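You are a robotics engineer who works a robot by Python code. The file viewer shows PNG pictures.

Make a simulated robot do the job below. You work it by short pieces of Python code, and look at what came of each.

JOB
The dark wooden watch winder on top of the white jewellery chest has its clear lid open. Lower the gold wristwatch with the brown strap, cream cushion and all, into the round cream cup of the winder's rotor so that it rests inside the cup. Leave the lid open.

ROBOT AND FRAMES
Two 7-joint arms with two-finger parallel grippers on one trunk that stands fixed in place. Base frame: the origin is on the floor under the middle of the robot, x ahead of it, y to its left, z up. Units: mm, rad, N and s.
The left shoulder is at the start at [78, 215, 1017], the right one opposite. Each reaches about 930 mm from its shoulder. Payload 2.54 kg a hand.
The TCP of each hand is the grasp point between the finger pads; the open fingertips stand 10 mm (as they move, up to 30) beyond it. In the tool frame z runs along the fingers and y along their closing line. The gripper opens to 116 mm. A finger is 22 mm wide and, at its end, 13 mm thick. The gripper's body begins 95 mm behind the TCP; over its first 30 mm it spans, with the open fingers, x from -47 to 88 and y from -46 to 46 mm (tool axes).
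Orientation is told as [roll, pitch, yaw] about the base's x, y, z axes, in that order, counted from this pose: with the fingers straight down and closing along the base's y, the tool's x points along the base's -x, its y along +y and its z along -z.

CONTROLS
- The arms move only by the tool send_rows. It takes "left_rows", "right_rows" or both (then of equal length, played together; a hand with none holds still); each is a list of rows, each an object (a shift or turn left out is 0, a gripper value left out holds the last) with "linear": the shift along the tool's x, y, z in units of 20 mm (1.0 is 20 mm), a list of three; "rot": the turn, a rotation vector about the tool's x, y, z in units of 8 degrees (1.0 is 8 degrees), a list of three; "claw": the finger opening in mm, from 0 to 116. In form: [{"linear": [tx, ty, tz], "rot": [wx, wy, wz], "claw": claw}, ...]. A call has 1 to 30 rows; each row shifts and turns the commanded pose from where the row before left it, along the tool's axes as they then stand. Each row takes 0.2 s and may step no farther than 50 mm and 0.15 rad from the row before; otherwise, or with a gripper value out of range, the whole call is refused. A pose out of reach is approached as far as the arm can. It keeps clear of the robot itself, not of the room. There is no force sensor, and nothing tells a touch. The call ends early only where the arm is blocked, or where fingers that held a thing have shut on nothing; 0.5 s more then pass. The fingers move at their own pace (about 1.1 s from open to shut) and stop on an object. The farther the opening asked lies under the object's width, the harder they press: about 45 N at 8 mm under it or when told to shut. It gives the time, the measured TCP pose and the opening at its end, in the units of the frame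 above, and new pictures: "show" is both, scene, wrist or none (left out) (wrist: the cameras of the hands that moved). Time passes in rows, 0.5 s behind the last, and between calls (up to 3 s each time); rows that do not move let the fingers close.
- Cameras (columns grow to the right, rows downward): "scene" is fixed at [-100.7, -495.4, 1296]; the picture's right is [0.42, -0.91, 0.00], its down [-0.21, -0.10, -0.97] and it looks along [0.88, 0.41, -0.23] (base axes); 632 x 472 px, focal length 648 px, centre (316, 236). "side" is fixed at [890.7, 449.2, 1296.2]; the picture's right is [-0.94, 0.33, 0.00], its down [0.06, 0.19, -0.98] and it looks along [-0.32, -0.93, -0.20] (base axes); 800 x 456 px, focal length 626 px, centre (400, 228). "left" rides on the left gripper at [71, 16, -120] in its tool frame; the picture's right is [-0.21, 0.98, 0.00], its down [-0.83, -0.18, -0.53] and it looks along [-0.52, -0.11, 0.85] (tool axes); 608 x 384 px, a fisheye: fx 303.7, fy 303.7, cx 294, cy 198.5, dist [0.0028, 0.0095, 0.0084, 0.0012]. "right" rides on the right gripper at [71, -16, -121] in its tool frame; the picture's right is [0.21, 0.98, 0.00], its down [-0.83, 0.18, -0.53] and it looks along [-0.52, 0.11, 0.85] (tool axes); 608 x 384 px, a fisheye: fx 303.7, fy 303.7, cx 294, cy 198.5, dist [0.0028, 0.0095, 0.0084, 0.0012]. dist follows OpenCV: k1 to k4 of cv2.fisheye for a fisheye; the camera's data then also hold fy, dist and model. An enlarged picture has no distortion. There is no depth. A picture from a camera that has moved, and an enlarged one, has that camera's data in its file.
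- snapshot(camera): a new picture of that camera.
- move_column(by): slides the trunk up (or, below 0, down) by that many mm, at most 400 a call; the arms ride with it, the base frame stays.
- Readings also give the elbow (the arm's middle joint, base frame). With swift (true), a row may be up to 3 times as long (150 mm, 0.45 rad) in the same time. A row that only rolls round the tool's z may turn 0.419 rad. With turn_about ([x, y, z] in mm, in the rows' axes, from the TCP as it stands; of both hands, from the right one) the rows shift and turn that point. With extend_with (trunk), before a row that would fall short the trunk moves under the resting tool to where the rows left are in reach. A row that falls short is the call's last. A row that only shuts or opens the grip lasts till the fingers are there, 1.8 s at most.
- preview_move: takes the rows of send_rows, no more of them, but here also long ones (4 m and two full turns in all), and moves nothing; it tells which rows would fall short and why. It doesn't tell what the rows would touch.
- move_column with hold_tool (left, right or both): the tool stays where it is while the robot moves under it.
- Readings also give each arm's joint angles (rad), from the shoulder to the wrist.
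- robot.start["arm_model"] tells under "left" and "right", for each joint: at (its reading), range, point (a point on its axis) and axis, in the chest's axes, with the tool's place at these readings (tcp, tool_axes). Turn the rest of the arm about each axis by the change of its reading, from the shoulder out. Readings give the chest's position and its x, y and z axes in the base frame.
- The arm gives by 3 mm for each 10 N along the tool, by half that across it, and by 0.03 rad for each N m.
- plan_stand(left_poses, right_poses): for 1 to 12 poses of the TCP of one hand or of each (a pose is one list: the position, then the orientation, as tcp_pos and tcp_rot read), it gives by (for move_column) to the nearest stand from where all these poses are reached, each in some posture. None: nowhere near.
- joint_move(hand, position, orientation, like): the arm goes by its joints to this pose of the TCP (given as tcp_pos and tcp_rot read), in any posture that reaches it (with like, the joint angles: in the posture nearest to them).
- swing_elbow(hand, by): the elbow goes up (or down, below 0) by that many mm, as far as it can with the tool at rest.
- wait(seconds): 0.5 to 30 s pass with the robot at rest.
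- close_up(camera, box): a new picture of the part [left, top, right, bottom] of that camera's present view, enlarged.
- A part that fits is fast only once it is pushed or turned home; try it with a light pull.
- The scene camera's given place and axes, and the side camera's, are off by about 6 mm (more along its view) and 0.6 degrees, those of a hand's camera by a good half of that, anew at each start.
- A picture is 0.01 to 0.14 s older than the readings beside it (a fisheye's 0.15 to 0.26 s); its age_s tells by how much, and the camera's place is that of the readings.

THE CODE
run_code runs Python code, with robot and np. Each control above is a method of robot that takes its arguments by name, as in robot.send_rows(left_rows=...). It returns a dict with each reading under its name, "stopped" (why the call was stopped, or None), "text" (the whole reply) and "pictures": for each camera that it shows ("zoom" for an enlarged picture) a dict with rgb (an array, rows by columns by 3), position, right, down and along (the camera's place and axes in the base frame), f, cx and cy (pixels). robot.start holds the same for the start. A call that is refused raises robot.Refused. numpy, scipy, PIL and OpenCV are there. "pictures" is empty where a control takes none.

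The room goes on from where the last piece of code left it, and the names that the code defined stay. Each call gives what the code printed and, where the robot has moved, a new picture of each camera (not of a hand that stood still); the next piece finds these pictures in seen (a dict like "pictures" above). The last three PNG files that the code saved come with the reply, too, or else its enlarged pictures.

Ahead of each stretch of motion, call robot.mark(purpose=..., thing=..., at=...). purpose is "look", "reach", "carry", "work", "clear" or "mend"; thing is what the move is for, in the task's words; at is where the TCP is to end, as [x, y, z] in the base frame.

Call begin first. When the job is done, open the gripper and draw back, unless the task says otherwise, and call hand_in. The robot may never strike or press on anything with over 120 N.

Request:
begin()

```text
The code runs in /workdir/runs/start0.
time: 0.0
left_tcp_pos: [405.7, -41.3, 1215.4]
left_tcp_rot: [0.0, -0.001, 0.0]
left_finger_gap: 116.1
left_joint angles: [2.478, 0.126, -1.541, 1.15, -0.745, 2.011, -1.906]
left_elbow: [291.0, 241.6, 1291.9]
right_tcp_pos: [333.9, -391.7, 1216.8]
right_tcp_rot: [-0.001, -0.002, 0.0]
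right_finger_gap: 115.9
right_joint angles: [2.543, -0.394, 1.478, 1.492, 0.628, 2.011, 1.77]
right_elbow: [262.9, -100.4, 1291.2]
trunk travel left (down, up): [-253.0, 36.0]
chest position: [48.2, -0.9, 1017.2]
chest axes: [[1.0, 0.0, 0.0], [0.0, 1.0, 0.0], [0.0, 0.0, 1.0]]
at 0 s; pictures: scene, right, left, side
```

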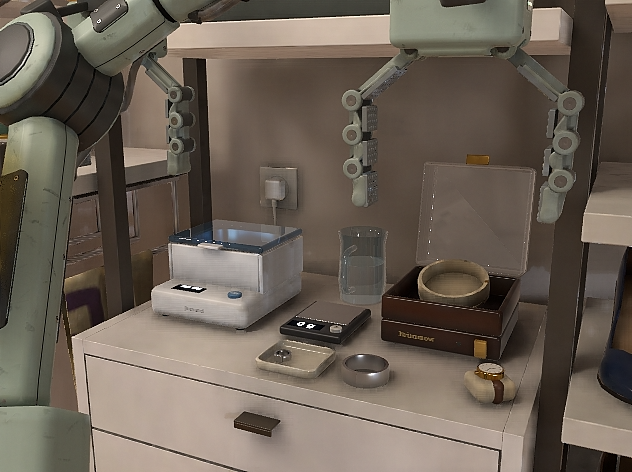

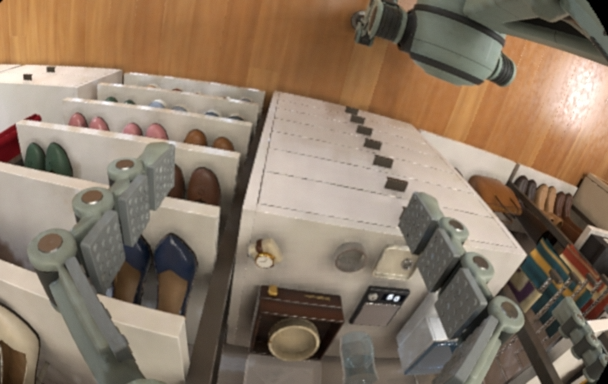

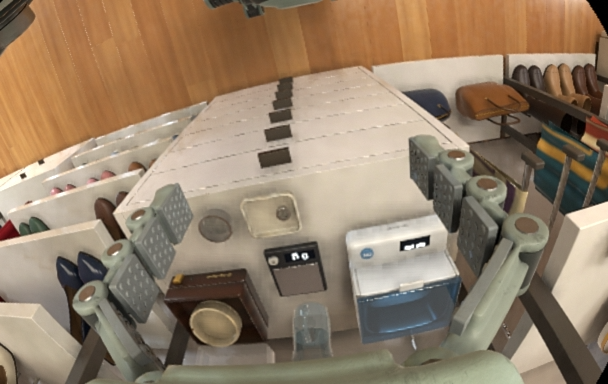

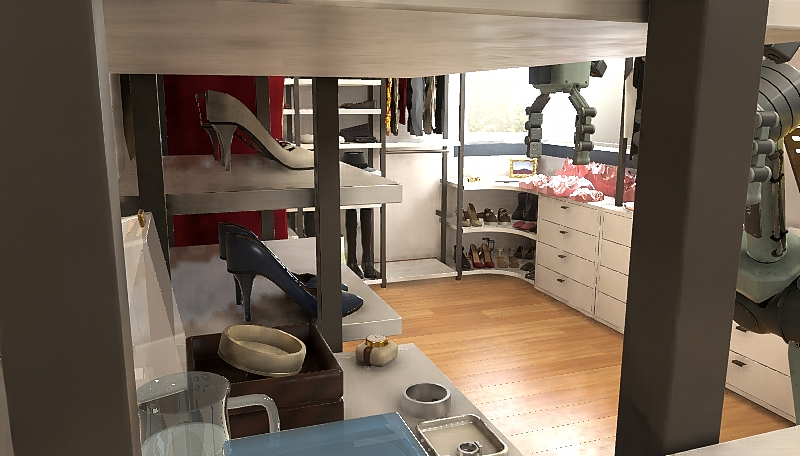

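```python
import pprint
from PIL import Image
print(robot.start.keys())
for k,v in robot.start['pictures'].items():
    print(k,{a:(b if a!='rgb' else b.shape) for a,b in v.items()})
pprint.pprint(robot.start['arm_model'])
Z={}
def zoom(name,cam,box):
    r=robot.close_up(camera=cam,box=box)
    p=r['pictures']['zoom']; Z[name]=p
    Image.fromarray(p['rgb']).save(name+'.png')
    print(name,{a:(b if a!='rgb' else b.shape) for a,b in p.items()})
    return p
zoom('sc_w','scene',[440,345,545,423])
zoom('sd_w','side',[310,312,443,388])
zoom('r_w','right',[215,222,316,286])
```

```text
dict_keys(['stopped', 'text', 'time', 'left_tcp_pos', 'left_tcp_rot', 'left_finger_gap', 'left_joint angles', 'left_elbow', 'right_tcp_pos', 'right_tcp_rot', 'right_finger_gap', 'right_joint angles', 'right_elbow', 'trunk travel left (down, up)', 'chest position', 'chest axes', 'pictures', 'arm_model'])
scene {'position': array([-100.7, -495.4, 1296. ]), 'right': array([ 0.4217, -0.9068,  0.    ]), 'down': array([-0.2119, -0.0986, -0.9723]), 'along': array([ 0.8816,  0.41  , -0.2337]), 'f': 648.4, 'cx': 316.0, 'cy': 236.0, 'age_s': 0.067, 'rgb': (472, 632, 3)}
right {'position': array([ 263.4, -406.6, 1338. ]), 'right': array([-0.215 ,  0.9766, -0.0033]), 'down': array([0.8249, 0.1834, 0.5347]), 'along': array([ 0.5228,  0.1121, -0.845 ]), 'f': 303.7, 'cx': 294.0, 'cy': 198.5, 'fy': 303.7, 'dist': array([0.0028, 0.0095, 0.0084, 0.0012]), 'model': 'fisheye', 'age_s': 0.216, 'rgb': (384, 608, 3)}
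left {'position': array([ 334.9,  -26.1, 1335.8]), 'right': array([ 2.131e-01,  9.771e-01, -4.000e-04]), 'down': array([ 0.8256, -0.1799,  0.5348]), 'along': array([ 0.5225, -0.1144, -0.8449]), 'f': 303.7, 'cx': 294.0, 'cy': 198.5, 'fy': 303.7, 'dist': array([0.0028, 0.0095, 0.0084, 0.0012]), 'model': 'fisheye', 'age_s': 0.238, 'rgb': (384, 608, 3)}
side {'position': array([ 890.7,  449.2, 1296.2]), 'right': array([-0.9446,  0.3282,  0.    ]), 'down': array([ 0.0649,  0.1867, -0.9803]), 'along': array([-0.3218, -0.926 , -0.1977]), 'f': 626.4, 'cx': 400.0, 'cy': 228.0, 'age_s': 0.1, 'rgb': (456, 800, 3)}
{'left': {'at': [2.47784, 0.12497, -1.54078, 1.15, -0.74456, 2.00992, -1.9066],
          'axis': [[0.0, -1.0, 0.0],
                   [-0.7876, 0.0, 0.6161],
                   [-0.6113, -0.1247, -0.7815],
                   [0.7896, -0.0298, -0.6129],
                   [-0.2983, 0.8543, -0.4257],
                   [0.9441, 0.3298, 0.0004],
                   [-0.0006, 0.0004, 1.0]],
          'point': [[30.0, 150.6, 0.0],
                    [30.0, 215.0, 0.0],
                    [94.2, 228.1, 82.1],
                    [245.0, 238.8, 275.9],
                    [288.2, 156.2, 335.5],
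                    [357.2, -41.3, 433.9],
                    [357.2, -41.3, 378.9]],
          'range': [[-1.15192, 2.96706],
                    [-0.40143, 2.56563],
                    [-2.56563, 2.56563],
                    [0.03491, 2.51327],
                    [-2.86234, 2.86234],
                    [-2.00713, 2.00713],
                    [-3.00197, 3.00197]],
          'slides': [False, False, False, False, False, False, False],
          'tcp': [357.3, -41.4, 198.9],
          'tool_axes': [[-1.0, -0.0003, -0.0006],
                        [-0.0003, 1.0, -0.0004],
                        [0.0006, -0.0004, -1.0]]},
 'right': {'at': [2.54312,
                  -0.39375,
                  1.47794,
                  1.49173,
                  0.62902,
                  2.00992,
                  1.77046],
           'axis': [[0.0, -1.0, 0.0],
                    [0.8262, 0.0, -0.5633],
                    [0.5202, 0.3836, 0.763],
                    [0.8427, -0.0855, -0.5315],
                    [0.1793, -0.8863, 0.427],
                    [0.9801, 0.1986, 0.0005],
                    [0.0009, -0.0019, -1.0]],
           'point': [[30.0, -150.6, 0.0],
                     [30.0, -215.0, 0.0],
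                     [84.6, -174.7, 80.1],
                     [214.9, -99.1, 274.4],
                     [244.5, -186.4, 335.5],
                     [286.0, -391.4, 434.2],
                     [286.0, -391.5, 379.2]],
           'range': [[-1.15192, 2.96706],
                     [-0.40143, 2.56563],
                     [-2.56563, 2.56563],
                     [0.03491, 2.51327],
                     [-2.86234, 2.86234],
                     [-2.00713, 2.00713],
                     [-3.00197, 3.00197]],
           'slides': [False, False, False, False, False, False, False],
           'tcp': [286.2, -391.8, 199.2],
           'tool_axes': [[-1.0, -0.0003, -0.0009],
                         [-0.0003, 1.0, -0.0019],
                         [0.0009, -0.0019, -1.0]]}}
sc_w {'position': array([-100.7, -495.4, 1296. ]), 'right': array([ 0.4217, -0.9068,  0.    ]), 'down': array([-0.2119, -0.0986, -0.9723]), 'along': array([ 0.8816,  0.41  , -0.2337]), 'f': 3902.8, 'cx': -746.4, 'cy': -654.8, 'age_s': 0.067, 'rgb': (472, 632, 3)}
sd_w {'position': array([ 890.7,  449.2, 1296.2]), 'right': array([-0.9446,  0.3282,  0.    ]), 'down': array([ 0.0649,  0.1867, -0.9803]), 'along': array([-0.3218, -0.926 , -0.1977]), 'f': 3758.5, 'cx': 541.0, 'cy': -504.0, 'age_s': 0.1, 'rgb': (456, 800, 3)}
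r_w {'position': array([ 263.4, -406.6, 1338. ]), 'right': array([-0.215 ,  0.9766, -0.0033]), 'down': array([0.8249, 0.1834, 0.5347]), 'along': array([ 0.5228,  0.1121, -0.845 ]), 'f': 1744.7, 'cx': 477.7, 'cy': -28.6, 'age_s': 0.216, 'rgb': (608, 608, 3)}
at 0 s; pictures: sc_w.png, sd_w.png, r_w.png
```

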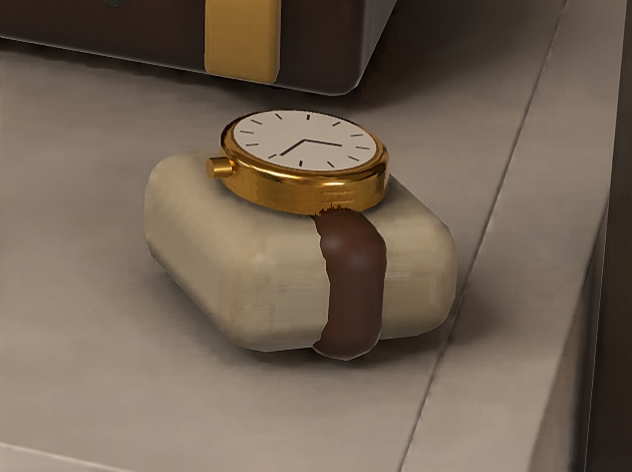

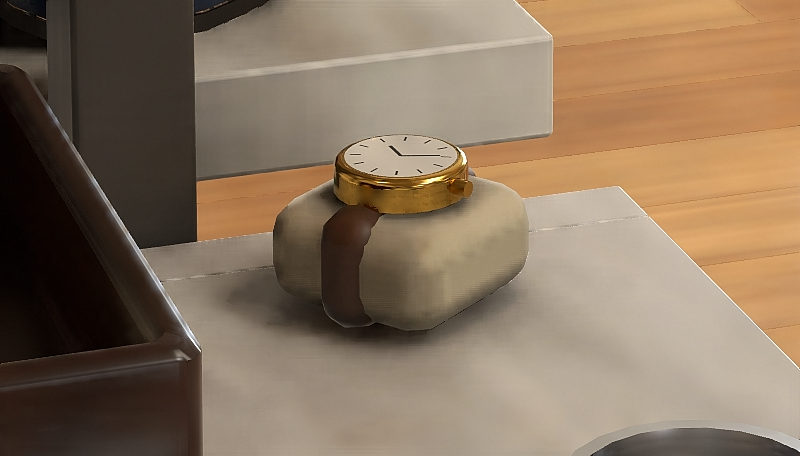

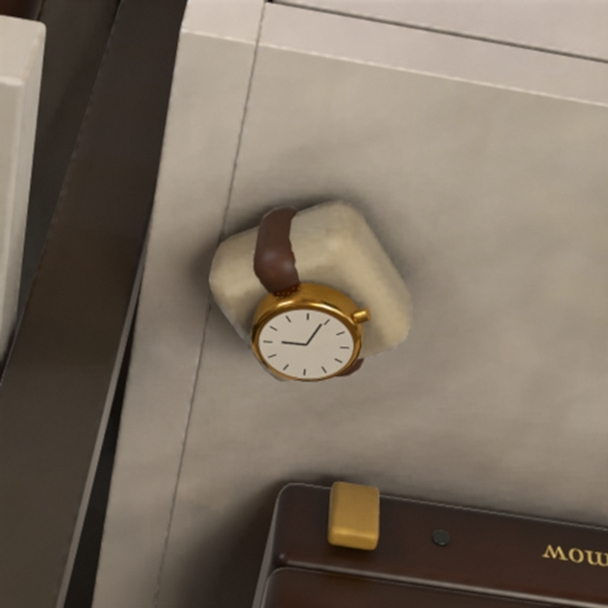

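```python
zoom('sc_c','scene',[375,240,535,360])
zoom('sd_c','side',[175,305,365,413])
zoom('r_c','right',[240,280,350,384])
```

```text
sc_c {'position': array([-100.7, -495.4, 1296. ]), 'right': array([ 0.4217, -0.9068,  0.    ]), 'down': array([-0.2119, -0.0986, -0.9723]), 'along': array([ 0.8816,  0.41  , -0.2337]), 'f': 2550.4, 'cx': -230.7, 'cy': -15.7, 'age_s': 0.067, 'rgb': (472, 632, 3)}
sd_c {'position': array([ 890.7,  449.2, 1296.2]), 'right': array([-0.9446,  0.3282,  0.    ]), 'down': array([ 0.0649,  0.1867, -0.9803]), 'along': array([-0.3218, -0.926 , -0.1977]), 'f': 2637.6, 'cx': 947.4, 'cy': -323.6, 'age_s': 0.1, 'rgb': (456, 800, 3)}
r_c {'position': array([ 263.4, -406.6, 1338. ]), 'right': array([-0.215 ,  0.9766, -0.0033]), 'down': array([0.8249, 0.1834, 0.5347]), 'along': array([ 0.5228,  0.1121, -0.845 ]), 'f': 1407.3, 'cx': 298.5, 'cy': -386.8, 'age_s': 0.216, 'rgb': (608, 608, 3)}
at 0 s; pictures: sc_c.png, sd_c.png, r_c.png
```

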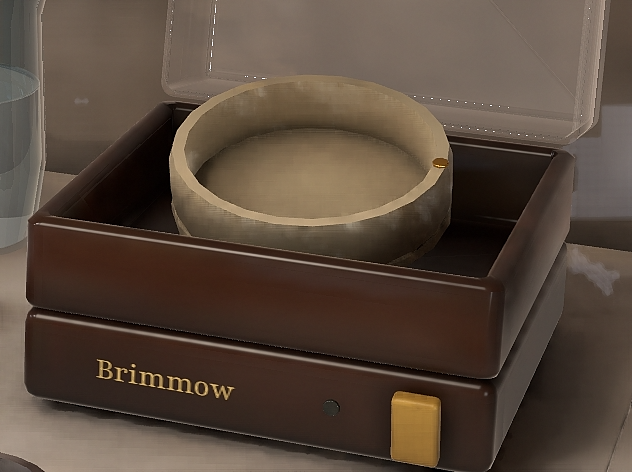

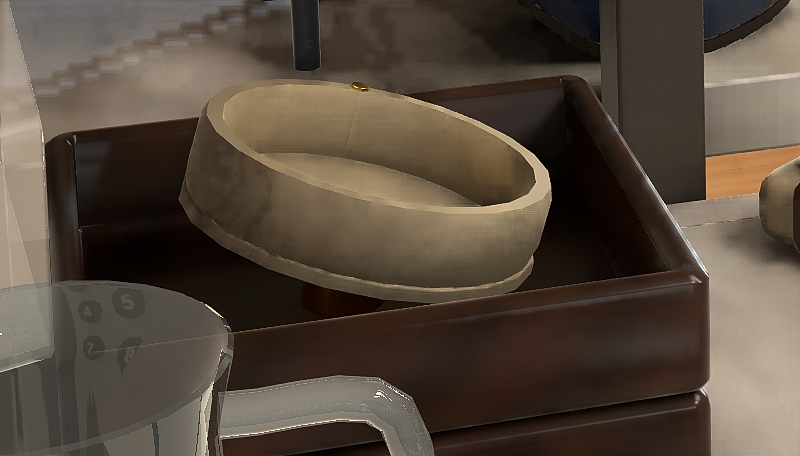

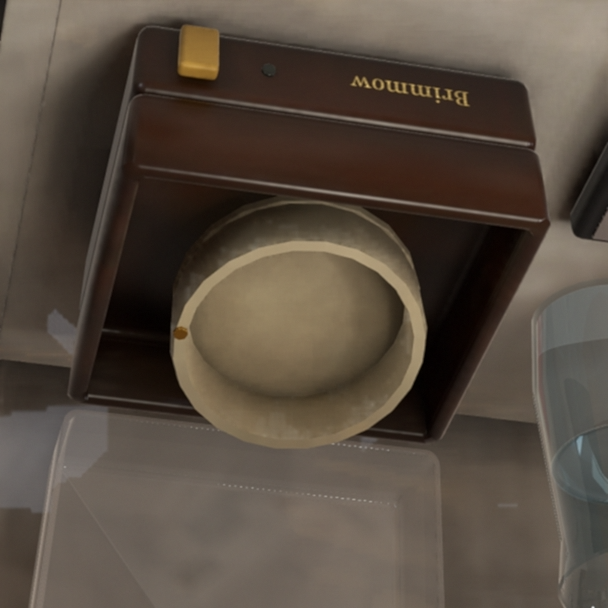

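```python
zoom('l_c','left',[155,262,280,384])
zoom('sc_l','scene',[340,130,632,440])
zoom('sd_l','side',[100,180,500,456])
```

```text
l_c {'position': array([ 334.9,  -26.1, 1335.8]), 'right': array([ 2.131e-01,  9.771e-01, -4.000e-04]), 'down': array([ 0.8256, -0.1799,  0.5348]), 'along': array([ 0.5225, -0.1144, -0.8449]), 'f': 1113.7, 'cx': 646.1, 'cy': -236.5, 'age_s': 0.238, 'rgb': (608, 608, 3)}
sc_l {'position': array([-100.7, -495.4, 1296. ]), 'right': array([ 0.4217, -0.9068,  0.    ]), 'down': array([-0.2119, -0.0986, -0.9723]), 'along': array([ 0.8816,  0.41  , -0.2337]), 'f': 987.2, 'cx': 150.9, 'cy': 161.4, 'age_s': 0.067, 'rgb': (472, 632, 3)}
sd_l {'position': array([ 890.7,  449.2, 1296.2]), 'right': array([-0.9446,  0.3282,  0.    ]), 'down': array([ 0.0649,  0.1867, -0.9803]), 'along': array([-0.3218, -0.926 , -0.1977]), 'f': 1035.0, 'cx': 565.2, 'cy': 79.3, 'age_s': 0.1, 'rgb': (456, 800, 3)}
at 0 s; pictures: l_c.png, sc_l.png, sd_l.png
```

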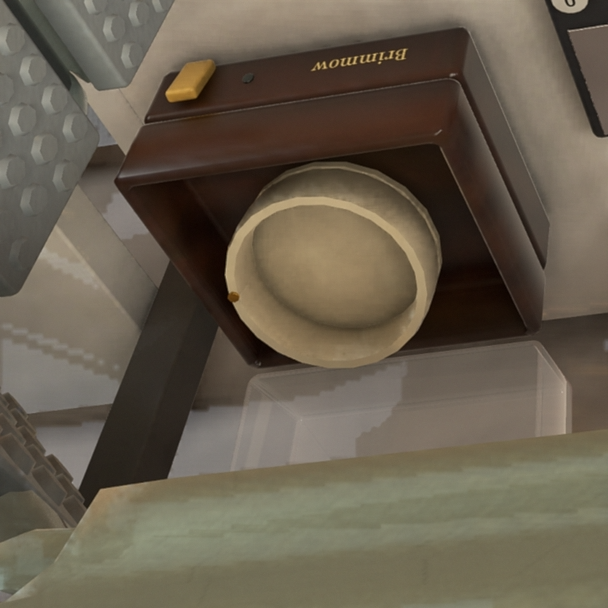

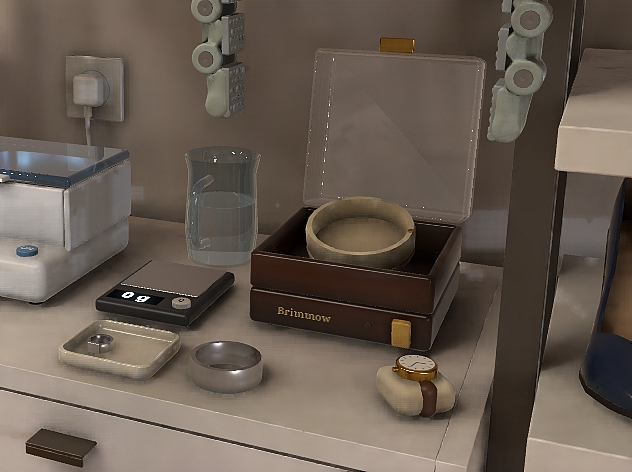

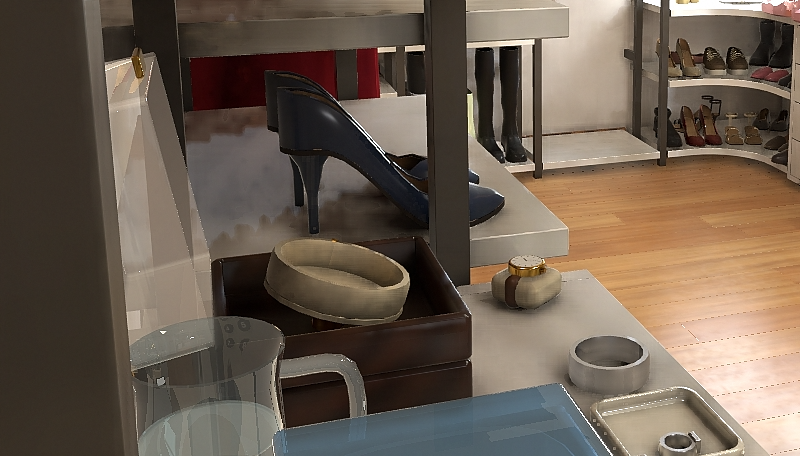

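```python
zoom('l_w','left',[110,180,220,290])
def ray(p,u,v):
    d=p['along']+p['right']*(u-p['cx'])/p['f']+p['down']*(v-p['cy'])/p['f']
    return np.array(p['position'],float),d/np.linalg.norm(d)
def tri(obs):
    A=np.zeros((3,3));b=np.zeros(3);rs=[]
    for n,u,v in obs:
        o,d=ray(Z[n],u,v);M=np.eye(3)-np.outer(d,d);A+=M;b+=M@o;rs.append((o,M))
    X=np.linalg.solve(A,b)
    return X.round(1),[round(float(np.linalg.norm(M@(X-o))),1) for o,M in rs]
def proj(p,X):
    d=np.asarray(X,float)-p['position']
    return np.stack([p['cx']+p['f']*(d@p['right'])/(d@p['along']),p['cy']+p['f']*(d@p['down'])/(d@p['along'])],-1)
F={'dial':[('sc_w',303,140),('sd_w',401,155),('r_w',307,343.5)],
'crown':[('sc_w',211,168),('sd_w',466,188),('r_w',367,315)],
'dot':[('sc_c',440,162),('sd_c',360,86),('r_c',180,333),('l_c',233,297)],
'led':[('sc_c',332,408),('r_c',269,70),('l_c',248,78)],
}
for k,o in F.items(): print(k,tri(o))
```

```text
l_w {'position': array([ 334.9,  -26.1, 1335.8]), 'right': array([ 2.131e-01,  9.771e-01, -4.000e-04]), 'down': array([ 0.8256, -0.1799,  0.5348]), 'along': array([ 0.5225, -0.1144, -0.8449]), 'f': 1304.8, 'cx': 932.5, 'cy': 117.3, 'age_s': 0.238, 'rgb': (608, 608, 3)}
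dial (array([ 638.9, -379.6,  958.7]), [2.8, 0.7, 2.3])
crown (array([ 627.4, -363.8,  954.6]), [2.8, 0.7, 2.3])
dot (array([ 806.9, -339.7, 1012.4]), [4.5, 1.6, 4.1, 6.4])
led (array([ 724.8, -320.8,  945.4]), [5.2, 3.2, 5.8])
at 0 s; pictures: l_w.png
```

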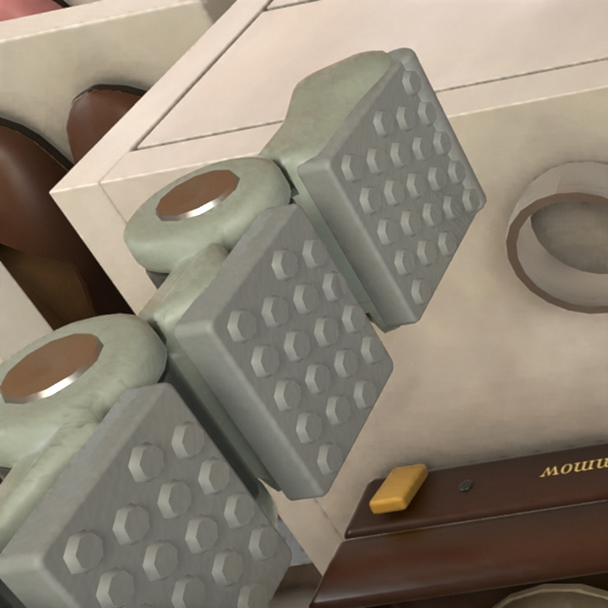

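```python
zoom('sc_g','scene',[310,20,620,250])
zoom('sd_g','side',[470,55,670,175])
zoom('sc_gl','scene',[90,40,290,190])
```

```text
sc_g {'position': array([-100.7, -495.4, 1296. ]), 'right': array([ 0.4217, -0.9068,  0.    ]), 'down': array([-0.2119, -0.0986, -0.9723]), 'along': array([ 0.8816,  0.41  , -0.2337]), 'f': 1321.9, 'cx': 12.2, 'cy': 441.9, 'age_s': 0.067, 'rgb': (472, 632, 3)}
sd_g {'position': array([ 890.7,  449.2, 1296.2]), 'right': array([-0.9446,  0.3282,  0.    ]), 'down': array([ 0.0649,  0.1867, -0.9803]), 'along': array([-0.3218, -0.926 , -0.1977]), 'f': 2380.4, 'cx': -246.0, 'cy': 657.4, 'age_s': 0.1, 'rgb': (456, 800, 3)}
sc_gl {'position': array([-100.7, -495.4, 1296. ]), 'right': array([ 0.4217, -0.9068,  0.    ]), 'down': array([-0.2119, -0.0986, -0.9723]), 'along': array([ 0.8816,  0.41  , -0.2337]), 'f': 2040.3, 'cx': 712.5, 'cy': 616.7, 'age_s': 0.067, 'rgb': (472, 632, 3)}
at 0 s; pictures: sc_g.png, sd_g.png, sc_gl.png
```

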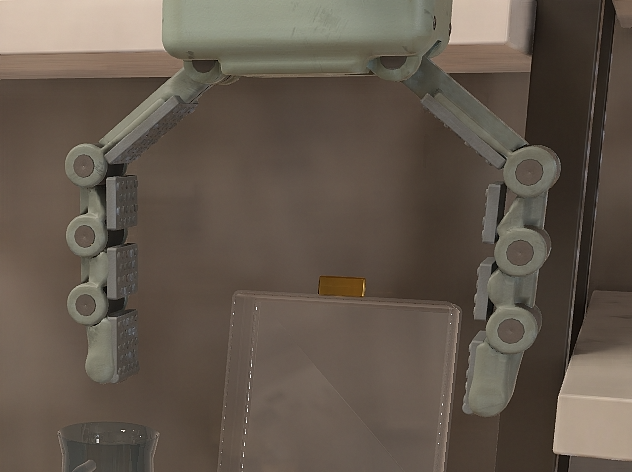

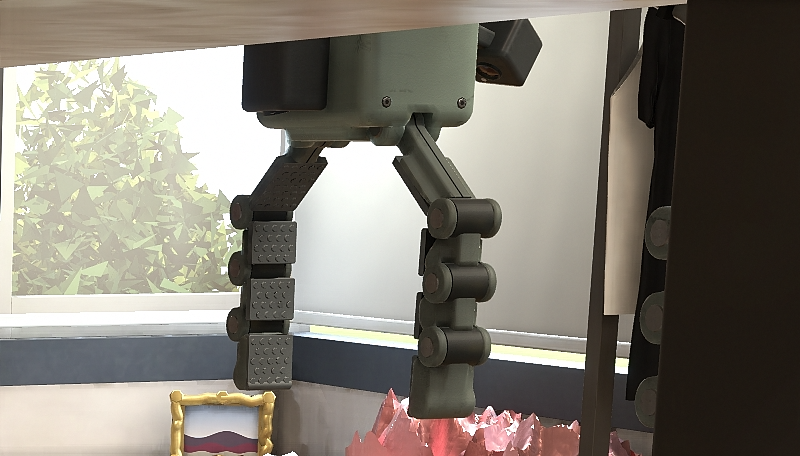

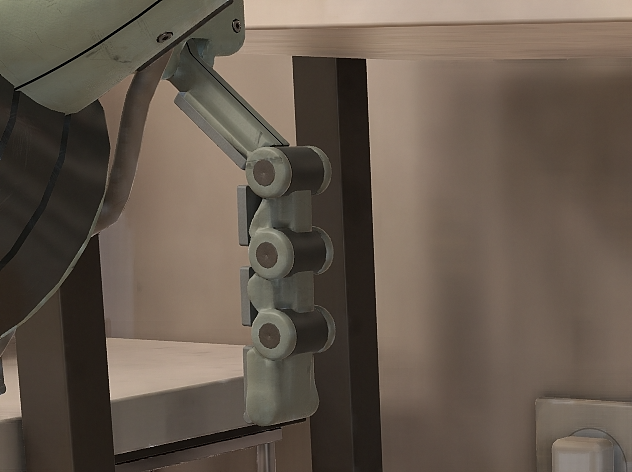

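```python
zoom('sc_t','scene',[240,290,400,400])
zoom('r_t','right',[325,232,425,332])
zoom('l_t','left',[190,180,335,305])
```

```text
sc_t {'position': array([-100.7, -495.4, 1296. ]), 'right': array([ 0.4217, -0.9068,  0.    ]), 'down': array([-0.2119, -0.0986, -0.9723]), 'along': array([ 0.8816,  0.41  , -0.2337]), 'f': 2561.2, 'cx': 300.2, 'cy': -194.6, 'age_s': 0.067, 'rgb': (472, 632, 3)}
r_t {'position': array([ 263.4, -406.6, 1338. ]), 'right': array([-0.215 ,  0.9766, -0.0033]), 'down': array([0.8249, 0.1834, 0.5347]), 'along': array([ 0.5228,  0.1121, -0.845 ]), 'f': 1551.7, 'cx': -159.0, 'cy': -172.8, 'age_s': 0.216, 'rgb': (608, 608, 3)}
l_t {'position': array([ 334.9,  -26.1, 1335.8]), 'right': array([ 2.131e-01,  9.771e-01, -4.000e-04]), 'down': array([ 0.8256, -0.1799,  0.5348]), 'along': array([ 0.5225, -0.1144, -0.8449]), 'f': 1183.4, 'cx': 440.2, 'cy': 115.8, 'age_s': 0.238, 'rgb': (608, 608, 3)}
at 0 s; pictures: sc_t.png, r_t.png, l_t.png
```

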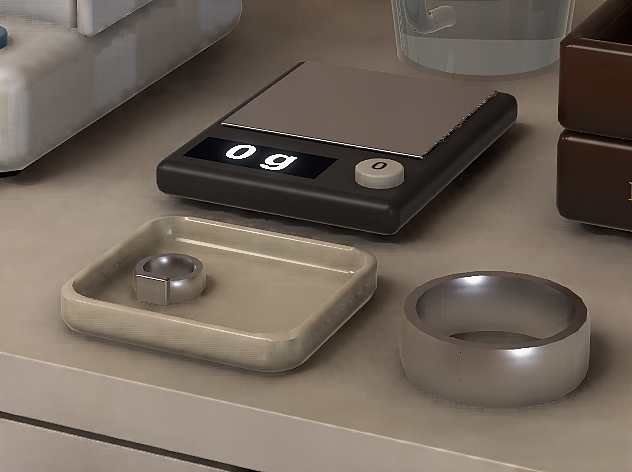

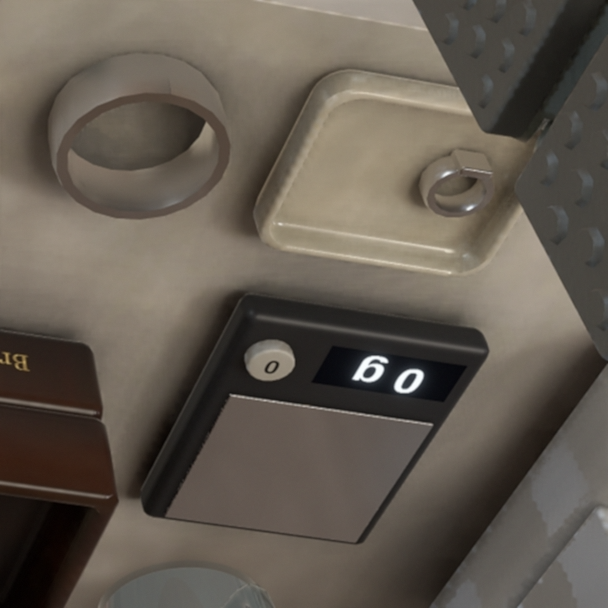

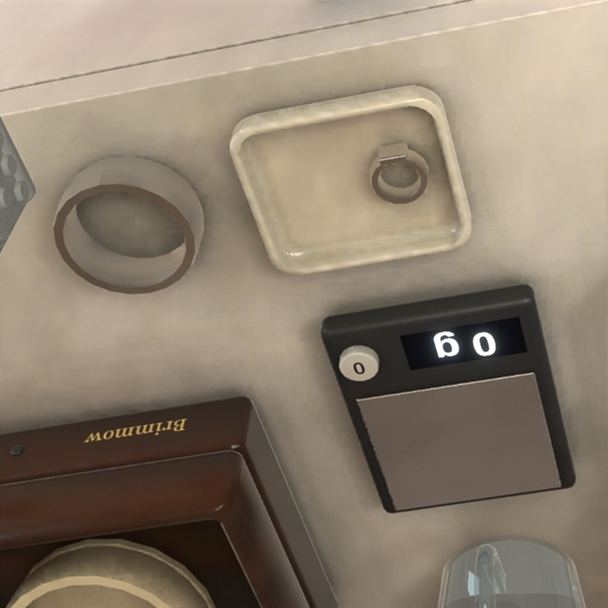

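```python
zoom('sd_t','side',[360,335,560,456])
zoom('sc_s','scene',[140,0,632,300])
zoom('r_s','right',[140,170,360,384])
```

```text
sd_t {'position': array([ 890.7,  449.2, 1296.2]), 'right': array([-0.9446,  0.3282,  0.    ]), 'down': array([ 0.0649,  0.1867, -0.9803]), 'along': array([-0.3218, -0.926 , -0.1977]), 'f': 2360.7, 'cx': 173.9, 'cy': -403.2, 'age_s': 0.1, 'rgb': (456, 800, 3)}
sc_s {'position': array([-100.7, -495.4, 1296. ]), 'right': array([ 0.4217, -0.9068,  0.    ]), 'down': array([-0.2119, -0.0986, -0.9723]), 'along': array([ 0.8816,  0.41  , -0.2337]), 'f': 832.9, 'cx': 226.1, 'cy': 303.2, 'age_s': 0.067, 'rgb': (472, 632, 3)}
r_s {'position': array([ 263.4, -406.6, 1338. ]), 'right': array([-0.215 ,  0.9766, -0.0033]), 'down': array([0.8249, 0.1834, 0.5347]), 'along': array([ 0.5228,  0.1121, -0.845 ]), 'f': 679.4, 'cx': 436.0, 'cy': 76.0, 'age_s': 0.216, 'rgb': (608, 608, 3)}
at 0 s; pictures: sd_t.png, sc_s.png, r_s.png
```

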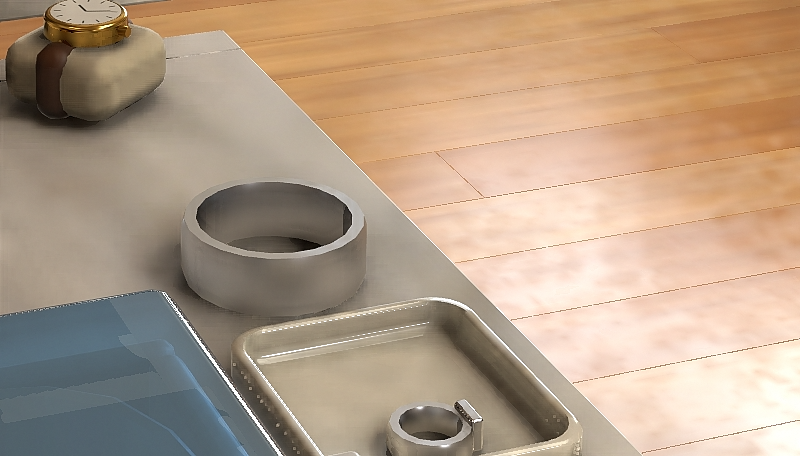

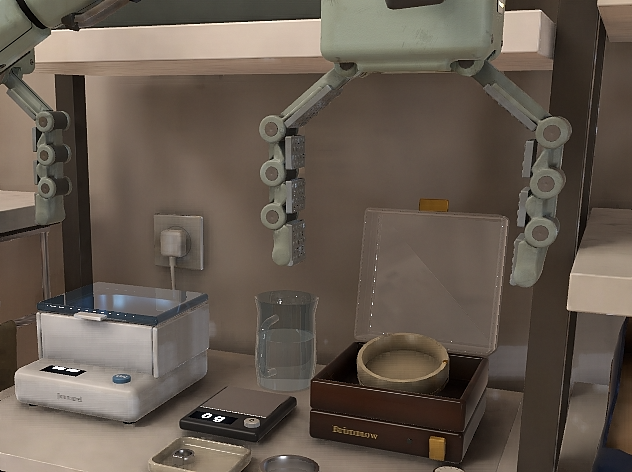

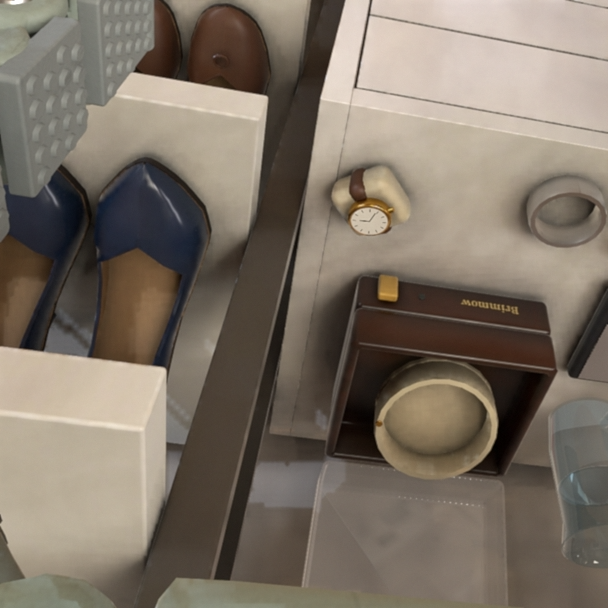

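```python
from scipy.optimize import least_squares
from scipy.spatial.transform import Rotation as Rot
F.update({
'tare':[('sc_t',379,166),('r_t',271,367),('l_t',359,368)],
'pl_fr':[('sc_t',422,156),('r_t',230,395),('l_t',357,400)],
'pl_fl':[('sc_t',222,124),('r_t',433,424),('l_t',535,374)],
'pl_bl':[('sc_t',305,62),('r_t',358,543),('l_t',561,488)],
'zero':[('sc_t',241,152),('r_t',409,380),('l_t',484,344)],
'bangle':[('sc_t',496,310),('r_t',143.5,155.5),('l_t',124.5,239),('sd_t',274,218)],
'ring':[('sc_t',170,266),('r_t',457,193),('l_t',399,182),('sd_t',430,422)],
'corner':[('sd_w',618,186),('r_w',182,32),('l_w',50,191)],
'corner2':[('sd_w',648,215),('r_w',259,43),('l_w',100,181)],
})
def cam_of(n): return n.split('_')[0]
cams=['sc','sd','r','l']
sig={'sc':(5,.0105),'sd':(5,.0105),'r':(2.5,.006),'l':(2.5,.006)}
def adj(p,c):
    R=Rot.from_rotvec(c[3:]).as_matrix();q=dict(p)
    q['position']=p['position']+c[:3]
    for k in('right','down','along'):q[k]=R@p[k]
    return q
# fingers' joint caps (x offset unknown, symmetric)
tr=np.array(robot.start['right_tcp_pos']);tl=np.array(robot.start['left_tcp_pos'])
G=[('sc_g',tr,-1,1,0,84,166),('sc_g',tr,-1,1,1,84.5,236),('sc_g',tr,-1,1,2,85.5,305),
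('sc_g',tr,-1,-1,0,529,172),('sc_g',tr,-1,-1,1,520,252),('sc_g',tr,-1,-1,2,511,331),
('sd_g',tr,1,1,0,436,219),('sd_g',tr,1,1,1,431,283),('sd_g',tr,1,1,2,426,347),
('sc_gl',tl,-1,-1,0,263,173),('sc_gl',tl,-1,-1,1,266,254),('sc_gl',tl,-1,-1,2,269,335)]
names=list(F)
def res(x):
    C={c:x[6*i:6*i+6] for i,c in enumerate(cams)};g=x[24:28];P=x[28:].reshape(-1,3);r=[]
    for c in cams: r+=list(C[c][:3]/sig[c][0])+list(C[c][3:]/sig[c][1])
    for X,n in zip(P,names):
        for z,u,v in F[n]:
            p=adj(Z[z],C[cam_of(z)]);r+=list((proj(p,X)-[u,v])/p['f']*np.linalg.norm(X-p['position'])/0.5)
    for z,t,sx,sy,k,u,v in G:
        X=t+[sx*g[0],sy*g[1],g[2]-k*g[3]];p=adj(Z[z],C[cam_of(z)]);r+=list((proj(p,X)-[u,v])/p['f']*np.linalg.norm(X-p['position'])/1.0)
    r+=[(g[0]-12)/1.5]
    return np.array(r)
x0=np.r_[np.zeros(24),12,68,55,22,np.concatenate([tri(F[n])[0] for n in names])]
s=least_squares(res,x0);x=s.x
np.set_printoptions(suppress=True,precision=3,linewidth=150)
print(s.cost,np.abs(s.fun).max());print(x[:24].reshape(4,6),x[24:28])
for n,X in zip(names,x[28:].reshape(-1,3)):print(n,X.round(1))
C={c:x[6*i:6*i+6] for i,c in enumerate(cams)}
def A(n): return adj(Z[n],C[cam_of(n)])
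def onplane(n,u,v,ax,val):
    o,d=ray(A(n),u,v);return (o+d*(val-o[ax])/d[ax]).round(1)
def triA(obs):
    M_=np.zeros((3,3));b=np.zeros(3);rs=[]
    for n,u,v in obs:
        o,d=ray(A(n),u,v);M=np.eye(3)-np.outer(d,d);M_+=M;b+=M@o;rs.append((o,M))
    X=np.linalg.solve(M_,b)
    return X.round(1),[round(float(np.linalg.norm(M@(X-o))),1) for o,M in rs]
print('shoe shelf low top corner',triA([('r_s',264,122),('sd_l',568,228)]))
print('shoe shelf up top corner',triA([('r_s',145,427),('sd_l',569,9),('sc_l',557,124)]))
print('latch',triA([('sc_l',397,45),('sd_l',137,62)]))
```

```text
11.922656250430201 1.3167137247616305
[[-6.584  0.552  3.747 -0.004  0.004  0.005]
 [-2.687 -1.327  2.141  0.001  0.002 -0.005]
 [ 1.083  0.806 -2.683 -0.002  0.003 -0.003]
 [ 0.5   -0.063  1.211 -0.008 -0.001  0.004]] [12.552 70.877 67.074 23.854]
dial [ 631.4 -378.9  960.3]
crown [ 620.  -363.3  956.2]
dot [ 801.4 -338.3 1014.3]
led [ 723.9 -320.3  944.8]
tare [ 703.9 -145.6  945.9]
pl_fr [ 727.  -152.8  942.5]
pl_fl [727.6 -68.5 941.5]
pl_bl [805.1 -68.3 942.7]
zero [705.1 -88.  941.2]
bangle [ 614.  -225.6  942.3]
ring [ 614.  -106.4  934.7]
corner [ 555.5 -430.7  923.1]
corner2 [ 555.1 -408.8  923. ]
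shoe shelf low top corner (array([ 561.6, -465.3,  953.6]), [0.2, 0.2])
shoe shelf up top corner (array([ 561.3, -466.7, 1171.8]), [0.7, 1.5, 1.1])
latch (array([ 931. , -289.2, 1172.3]), [0.1, 0.1])
at 0 s; pictures: none, as the robot has not moved
```

```python
import cv2
inner={'r_c':[(188,340),(195,310),(215,280),(245,261),(298,250),(345,257),(385,280),(408,315),(413,345),(400,388),(365,422),(300,439),(240,423),(203,388)],
'l_c':[(235,272),(247,234),(275,211),(320,204),(370,220),(405,255),(418,295),(400,338),(340,360),(280,342),(246,308)],
'sc_c':[(185,152),(200,186),(245,209),(305,218),(375,208),(418,183),(434,148),(405,104),(320,82),(235,96),(198,122)],
'sd_c':[(223,106),(240,141),(300,173),(370,196),(460,207),(515,200),(535,180),(505,142),(430,108),(330,87),(260,87)]}
outer={'r_c':[(172,340),(298,240),(426,340),(300,448),(205,275),(395,272),(230,430),(378,428)],
'l_c':[(225,272),(320,196),(428,295),(340,368)],
'sc_c':[(170,157),(305,225),(449,150),(315,75)],
'sd_c':[(206,108),(551,182),(460,214),(290,79)]}
def cupframe(q):
    n=np.array([q[3],q[4],1.]);n/=np.linalg.norm(n);e1=np.cross([0,1,0],n);e1/=np.linalg.norm(e1);return q[:3],e1,np.cross(n,e1),n
def rc(q):
    c,e1,e2,n=cupframe(q);r=[]
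    for S,R in((inner,q[5]),(outer,q[6])):
        for k,pts in S.items():
            p=A(k)
            t=np.linspace(0,2*np.pi,2000);uv=proj(p,c+R*(np.outer(np.cos(t),e1)+np.outer(np.sin(t),e2)))
            for u,v in pts:
                i=np.argmin(((uv-[u,v])**2).sum(1));tg=uv[(i+1)%1999]-uv[i-1 if i>0 else -2];tg/=np.linalg.norm(tg);dd=uv[i]-[u,v]
                r.append((tg[0]*dd[1]-tg[1]*dd[0])/p['f']*np.linalg.norm(c-p['position']))
    return np.array(r)
s=least_squares(rc,[800,-288,1012,-.25,0,46,52],diff_step=1e-5,x_scale=[1,1,1,.02,.02,1,1]);cq=s.x;print(cq,np.abs(s.fun).max(),s.fun.std())
cc,e1,e2,cn=cupframe(cq);print(cn,np.degrees(np.arccos(cn[2])))
def circ(c,e1,e2,R): t=np.linspace(0,2*np.pi,100);return c+R*(np.outer(np.cos(t),e1)+np.outer(np.sin(t),e2))
def overlay(p,curves,fn=None,sc=1):
    im=cv2.resize(p['rgb'],None,fx=sc,fy=sc,interpolation=cv2.INTER_CUBIC).copy()
    cols=[(255,0,0),(0,255,0),(0,128,255),(255,255,0),(255,0,255),(0,255,255)]
    for i,cu in enumerate(curves): cv2.polylines(im,[(proj(p,cu)*sc*16).astype(np.int32)],False,cols[i%6],1,cv2.LINE_AA,4)
    if fn: Image.fromarray(im).save(fn)
    return im
for k in['sc_c','sd_c','r_c']:
    overlay(A(k),[circ(cc,e1,e2,cq[5]),circ(cc,e1,e2,cq[6]),circ(cc-24*cn,e1,e2,cq[5])],'o_'+k+'.png',1.5)
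```

```text
[ 801.298 -289.624 1013.4     -0.305   -0.012   45.782   50.907] 2.2659227249329286 0.6791297465855053
[-0.292 -0.012  0.956] 16.96201043329811
at 0 s; pictures: o_sc_c.png, o_sd_c.png, o_r_c.png
```

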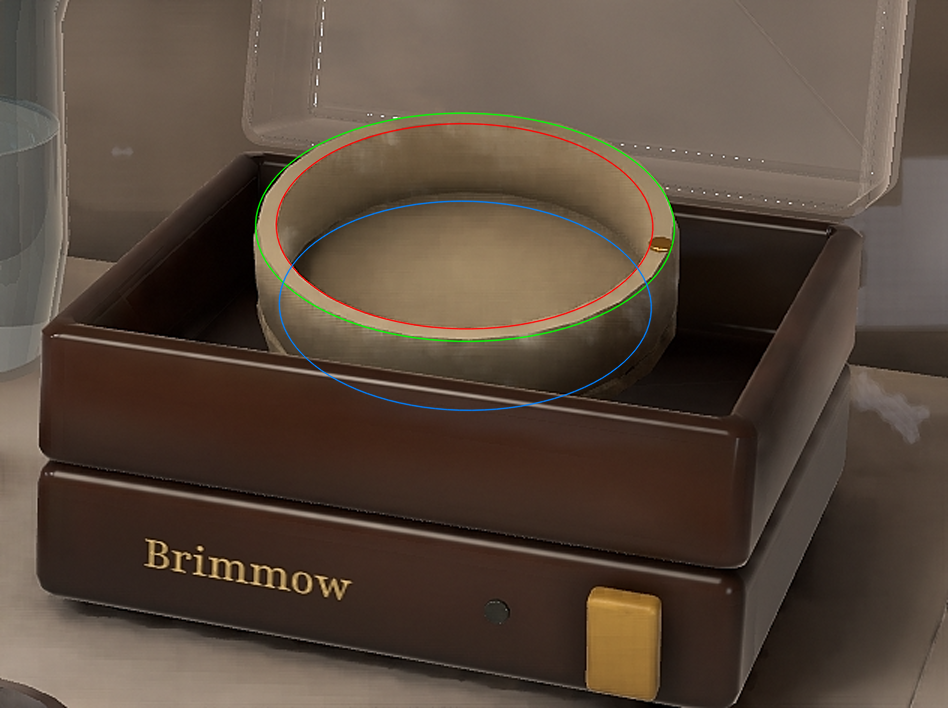

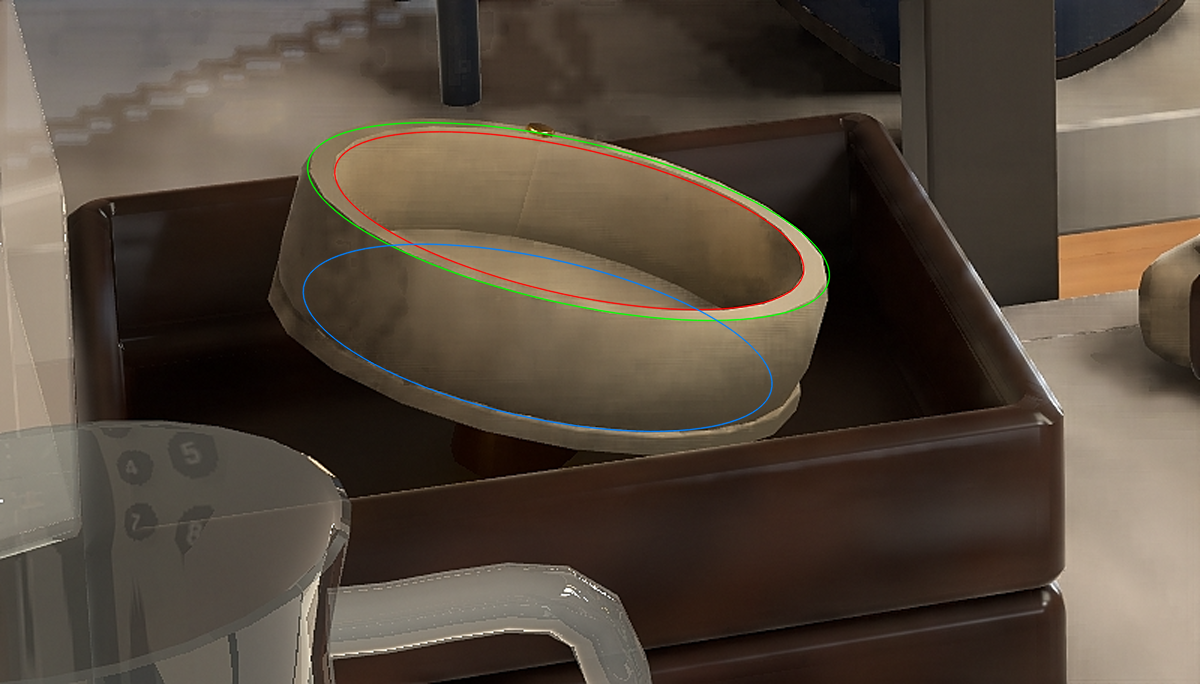

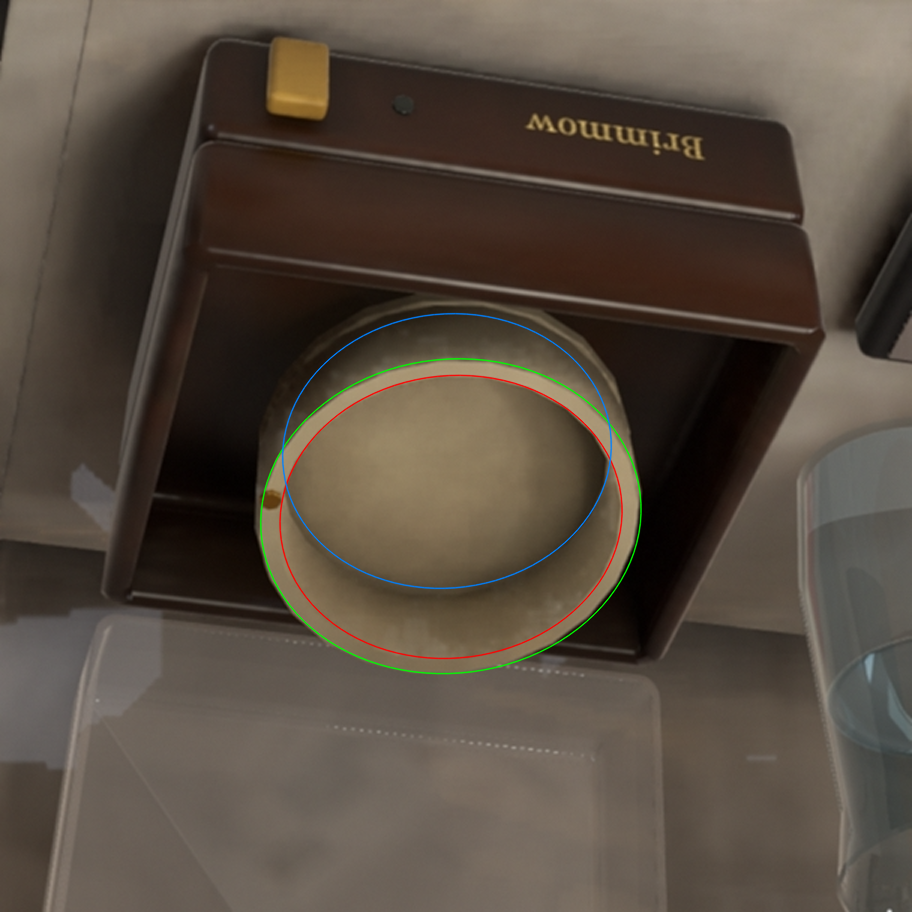

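```python
from scipy.spatial import ConvexHull
sil={'sc_w':[(145,215),(148,180),(160,160),(185,152),(400,182),(430,210),(452,240),(457,275),(455,305),(440,328),(400,341),(290,351),(245,351),(220,335),(185,293),(152,255)],
'sd_w':[(273,240),(277,213),(300,196),(330,180),(480,178),(510,188),(526,205),(529,240),(524,268),(480,300),(435,327),(410,331),(385,324),(310,303),(285,291),(274,270)],
'r_w':[(209,275),(218,243),(245,231),(310,207),(338,200),(358,212),(385,255),(408,295),(412,320),(405,342),(380,353),(240,337),(220,307)]}
rng=np.random.default_rng(0);i_=np.arange(600)+.5;ph=np.arccos(1-2*i_/600);th=np.pi*(1+5**.5)*i_
SP=np.c_[np.cos(th)*np.sin(ph),np.sin(th)*np.sin(ph),np.cos(ph)]
def rbox(q):
    R=Rot.from_euler('z',q[3]).as_matrix();L=np.sign(SP)*(np.array(q[4:7])-q[7])+SP*q[7]
    return q[:3]+L@R.T
def rb(q):
    P=rbox(q);r=[]
    for k,pts in sil.items():
        p=A(k);h=ConvexHull(proj(p,P));d=(np.array(pts)@h.equations[:,:2].T+h.equations[:,2]).max(1)
        r+=list(d/p['f']*np.linalg.norm(q[:3]-p['position']))
    return np.array(r)
s=least_squares(rb,[631,-379,938,.6,30,25,13,8]);wq=s.x;print(wq,np.degrees(wq[3]),s.fun.std())
def hullc(p,P): h=ConvexHull(proj(p,P));return P[np.r_[h.vertices,h.vertices[0]]]
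for k in sil: overlay(A(k),[hullc(A(k),rbox(wq))],'o_'+k+'.png')
print('table',onplane('sc_w',343,358,0,608))
# post, shelf
print('post',onplane('sd_w',196,241,2,923),onplane('sd_w',140,249,2,923))
for yy in(-432,-445,-462): print(yy,onplane('sd_w',196,100,1,yy),onplane('sd_w',70,50,1,yy),onplane('sd_w',47,50,1,yy))
for xx in(555,560,600,650):print('shelf',xx,onplane('sc_s',553,58,0,xx),onplane('sc_s',540,53,0,xx),onplane('sc_s',540,10,0,xx),onplane('sc_s',100,61,0,xx))
print('lid',triA([('sc_l',316,50),('sd_l',108,95)]),triA([('sc_l',486,59),('sd_l',153,53)]), triA([('sc_c',575,145),('r_c',72,411),('l_c',252,376)]))
```

```text
[ 631.488 -379.35   937.988    0.629   24.847   24.666   12.814    8.358] 36.038535255655354 0.34434686500928563
table [ 608.  -393.1  927.1]
post [ 670.  -430.8  923. ] [ 684.7 -430.5  923. ]
-432 [ 669.1 -432.   960.3] [ 701.1 -432.   977.4] [ 706.9 -432.   978.1]
-445 [ 665.9 -445.   955.4] [ 698.4 -445.   972.7] [ 704.2 -445.   973.4]
-462 [ 661.6 -462.   948.8] [ 694.7 -462.   966.5] [ 700.7 -462.   967.2]
shelf 555 [ 555.  -441.8 1328.1] [ 555.  -432.7 1331.7] [ 555.  -430.2 1361.2] [ 555.   -56.3 1332.2]
shelf 560 [ 560.  -441.4 1328.3] [ 560.  -432.3 1332. ] [ 560.  -429.7 1361.6] [ 560.   -53.  1332.5]
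shelf 600 [ 600.  -438.2 1330. ] [ 600.  -428.5 1333.9] [ 600.  -425.8 1365.4] [ 600.   -26.5 1334.4]
shelf 650 [ 650.  -434.2 1332.2] [ 650.  -423.8 1336.3] [ 650.  -420.9 1370. ] [ 650.     6.6 1336.9]
lid (array([ 942.3, -200.8, 1164.7]), [4.1, 4.1]) (array([ 924.7, -379.3, 1163.5]), [0.3, 0.3]) (array([ 895.7, -372.6,  999.2]), [0.7, 0.8, 0.2])
at 0 s; pictures: o_sc_w.png, o_sd_w.png, o_r_w.png
```

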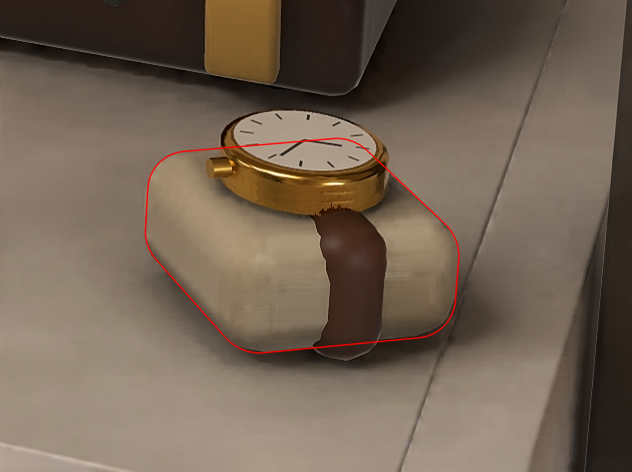

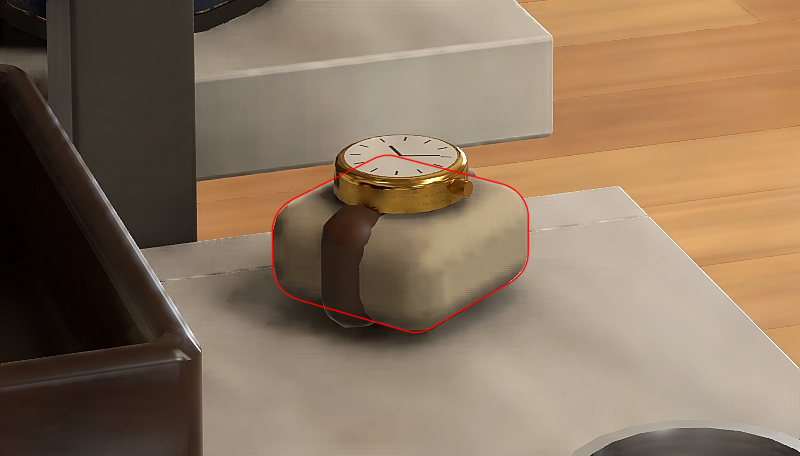

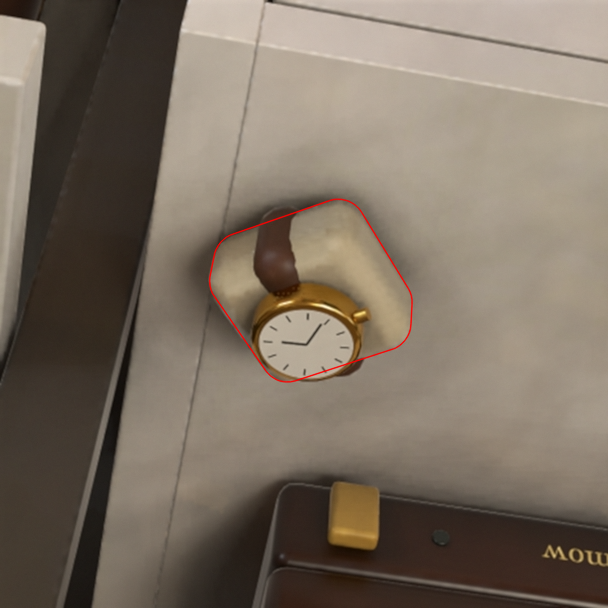

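```python
from scipy.spatial.transform import Slerp
from scipy.interpolate import CubicSpline, PchipInterpolator
R0=np.diag([-1.,1,-1])
def Rm(rpy): return Rot.from_euler('xyz',rpy).as_matrix()@R0
def rpy(R): return Rot.from_matrix(R@R0).as_euler('xyz')
def rows_of(p,R,poses,claws=None):
    out=[]
    for i,(p2,R2) in enumerate(poses):
        r={'linear':(R.T@(p2-p)/20).tolist(),'rot':(Rot.from_matrix(R.T@R2).as_rotvec()/np.radians(8)).tolist()}
        if claws is not None and claws[i] is not None:r['claw']=float(claws[i])
        out.append(r);p,R=p2,R2
    return out
print('pivots',onplane('sc_g',205,62,0,tr[0]-12.5)-tr,onplane('sc_g',393,58,0,tr[0]-12.5)-tr,'tips',onplane('sc_g',117,381,0,tr[0]-11)-tr,onplane('sc_g',468,415,0,tr[0]-11)-tr)
W=wq[:3].copy();yaw=wq[3];tilt=np.radians(8)
Rg=Rm([0,-tilt,yaw]);Gp=W-22*Rg[:,2]
Rc=np.c_[e1,e2,cn]
Rp=Rc@Rm([0,-tilt,0]);Pp=cc+(-22+15)*cn-22*Rp[:,2]
print(Gp,rpy(Rg),Pp,rpy(Rp))
p0=tr.copy();Rs=Rm(robot.start['right_tcp_rot'])
poses=[(np.array([550,-372,1000.]),Rg),(Gp+[0,0,32],Rg),(Gp,Rg),(Gp+[0,10,30],Rg),(np.array([680,-320,1052.]),Rp),(Pp+30*cn,Rp),(Pp,Rp)]
r=robot.preview_move(right_rows=rows_of(p0,Rs,poses));print(r['text'])
print(robot.plan_stand(right_poses=[list(map(float,np.r_[p,rpy(R)])) for p,R in poses])['text'])
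zoom('sd_s','side',[250,20,660,150]);zoom('sc_e','scene',[0,0,260,200])
```

```text
pivots [-12.5  29.9 100.2] [-12.5 -29.5 100.5] tips [-11.   58.4  -7.6] [-11.  -59.9  -8.4]
[ 629.012 -381.151  959.774] [ 0.    -0.14   0.629] [ 794.059 -289.797 1026.65 ] [ 0.012 -0.435 -0.002]
right hand would fall short: row 1, 2, 3, 4, 5, 6, 7 (row 1: the arm would meet the robot's body; short by 290.0 mm and 0.611 rad; another posture of the arm reaches the last pose; with extend_with the robot looks for a place from which the rows are in reach)
by: None
sd_s {'position': array([ 890.7,  449.2, 1296.2]), 'right': array([-0.945,  0.328,  0.   ]), 'down': array([ 0.065,  0.187, -0.98 ]), 'along': array([-0.322, -0.926, -0.198]), 'f': 1222.3, 'cx': 292.7, 'cy': 444.9, 'age_s': 0.1, 'rgb': (456, 800, 3)}
sc_e {'position': array([-100.7, -495.4, 1296. ]), 'right': array([ 0.422, -0.907,  0.   ]), 'down': array([-0.212, -0.099, -0.972]), 'along': array([ 0.882,  0.41 , -0.234]), 'f': 1530.2, 'cx': 745.8, 'cy': 557.0, 'age_s': 0.067, 'rgb': (472, 632, 3)}
at 0 s; pictures: scene, side, sd_s.png, sc_e.png
```

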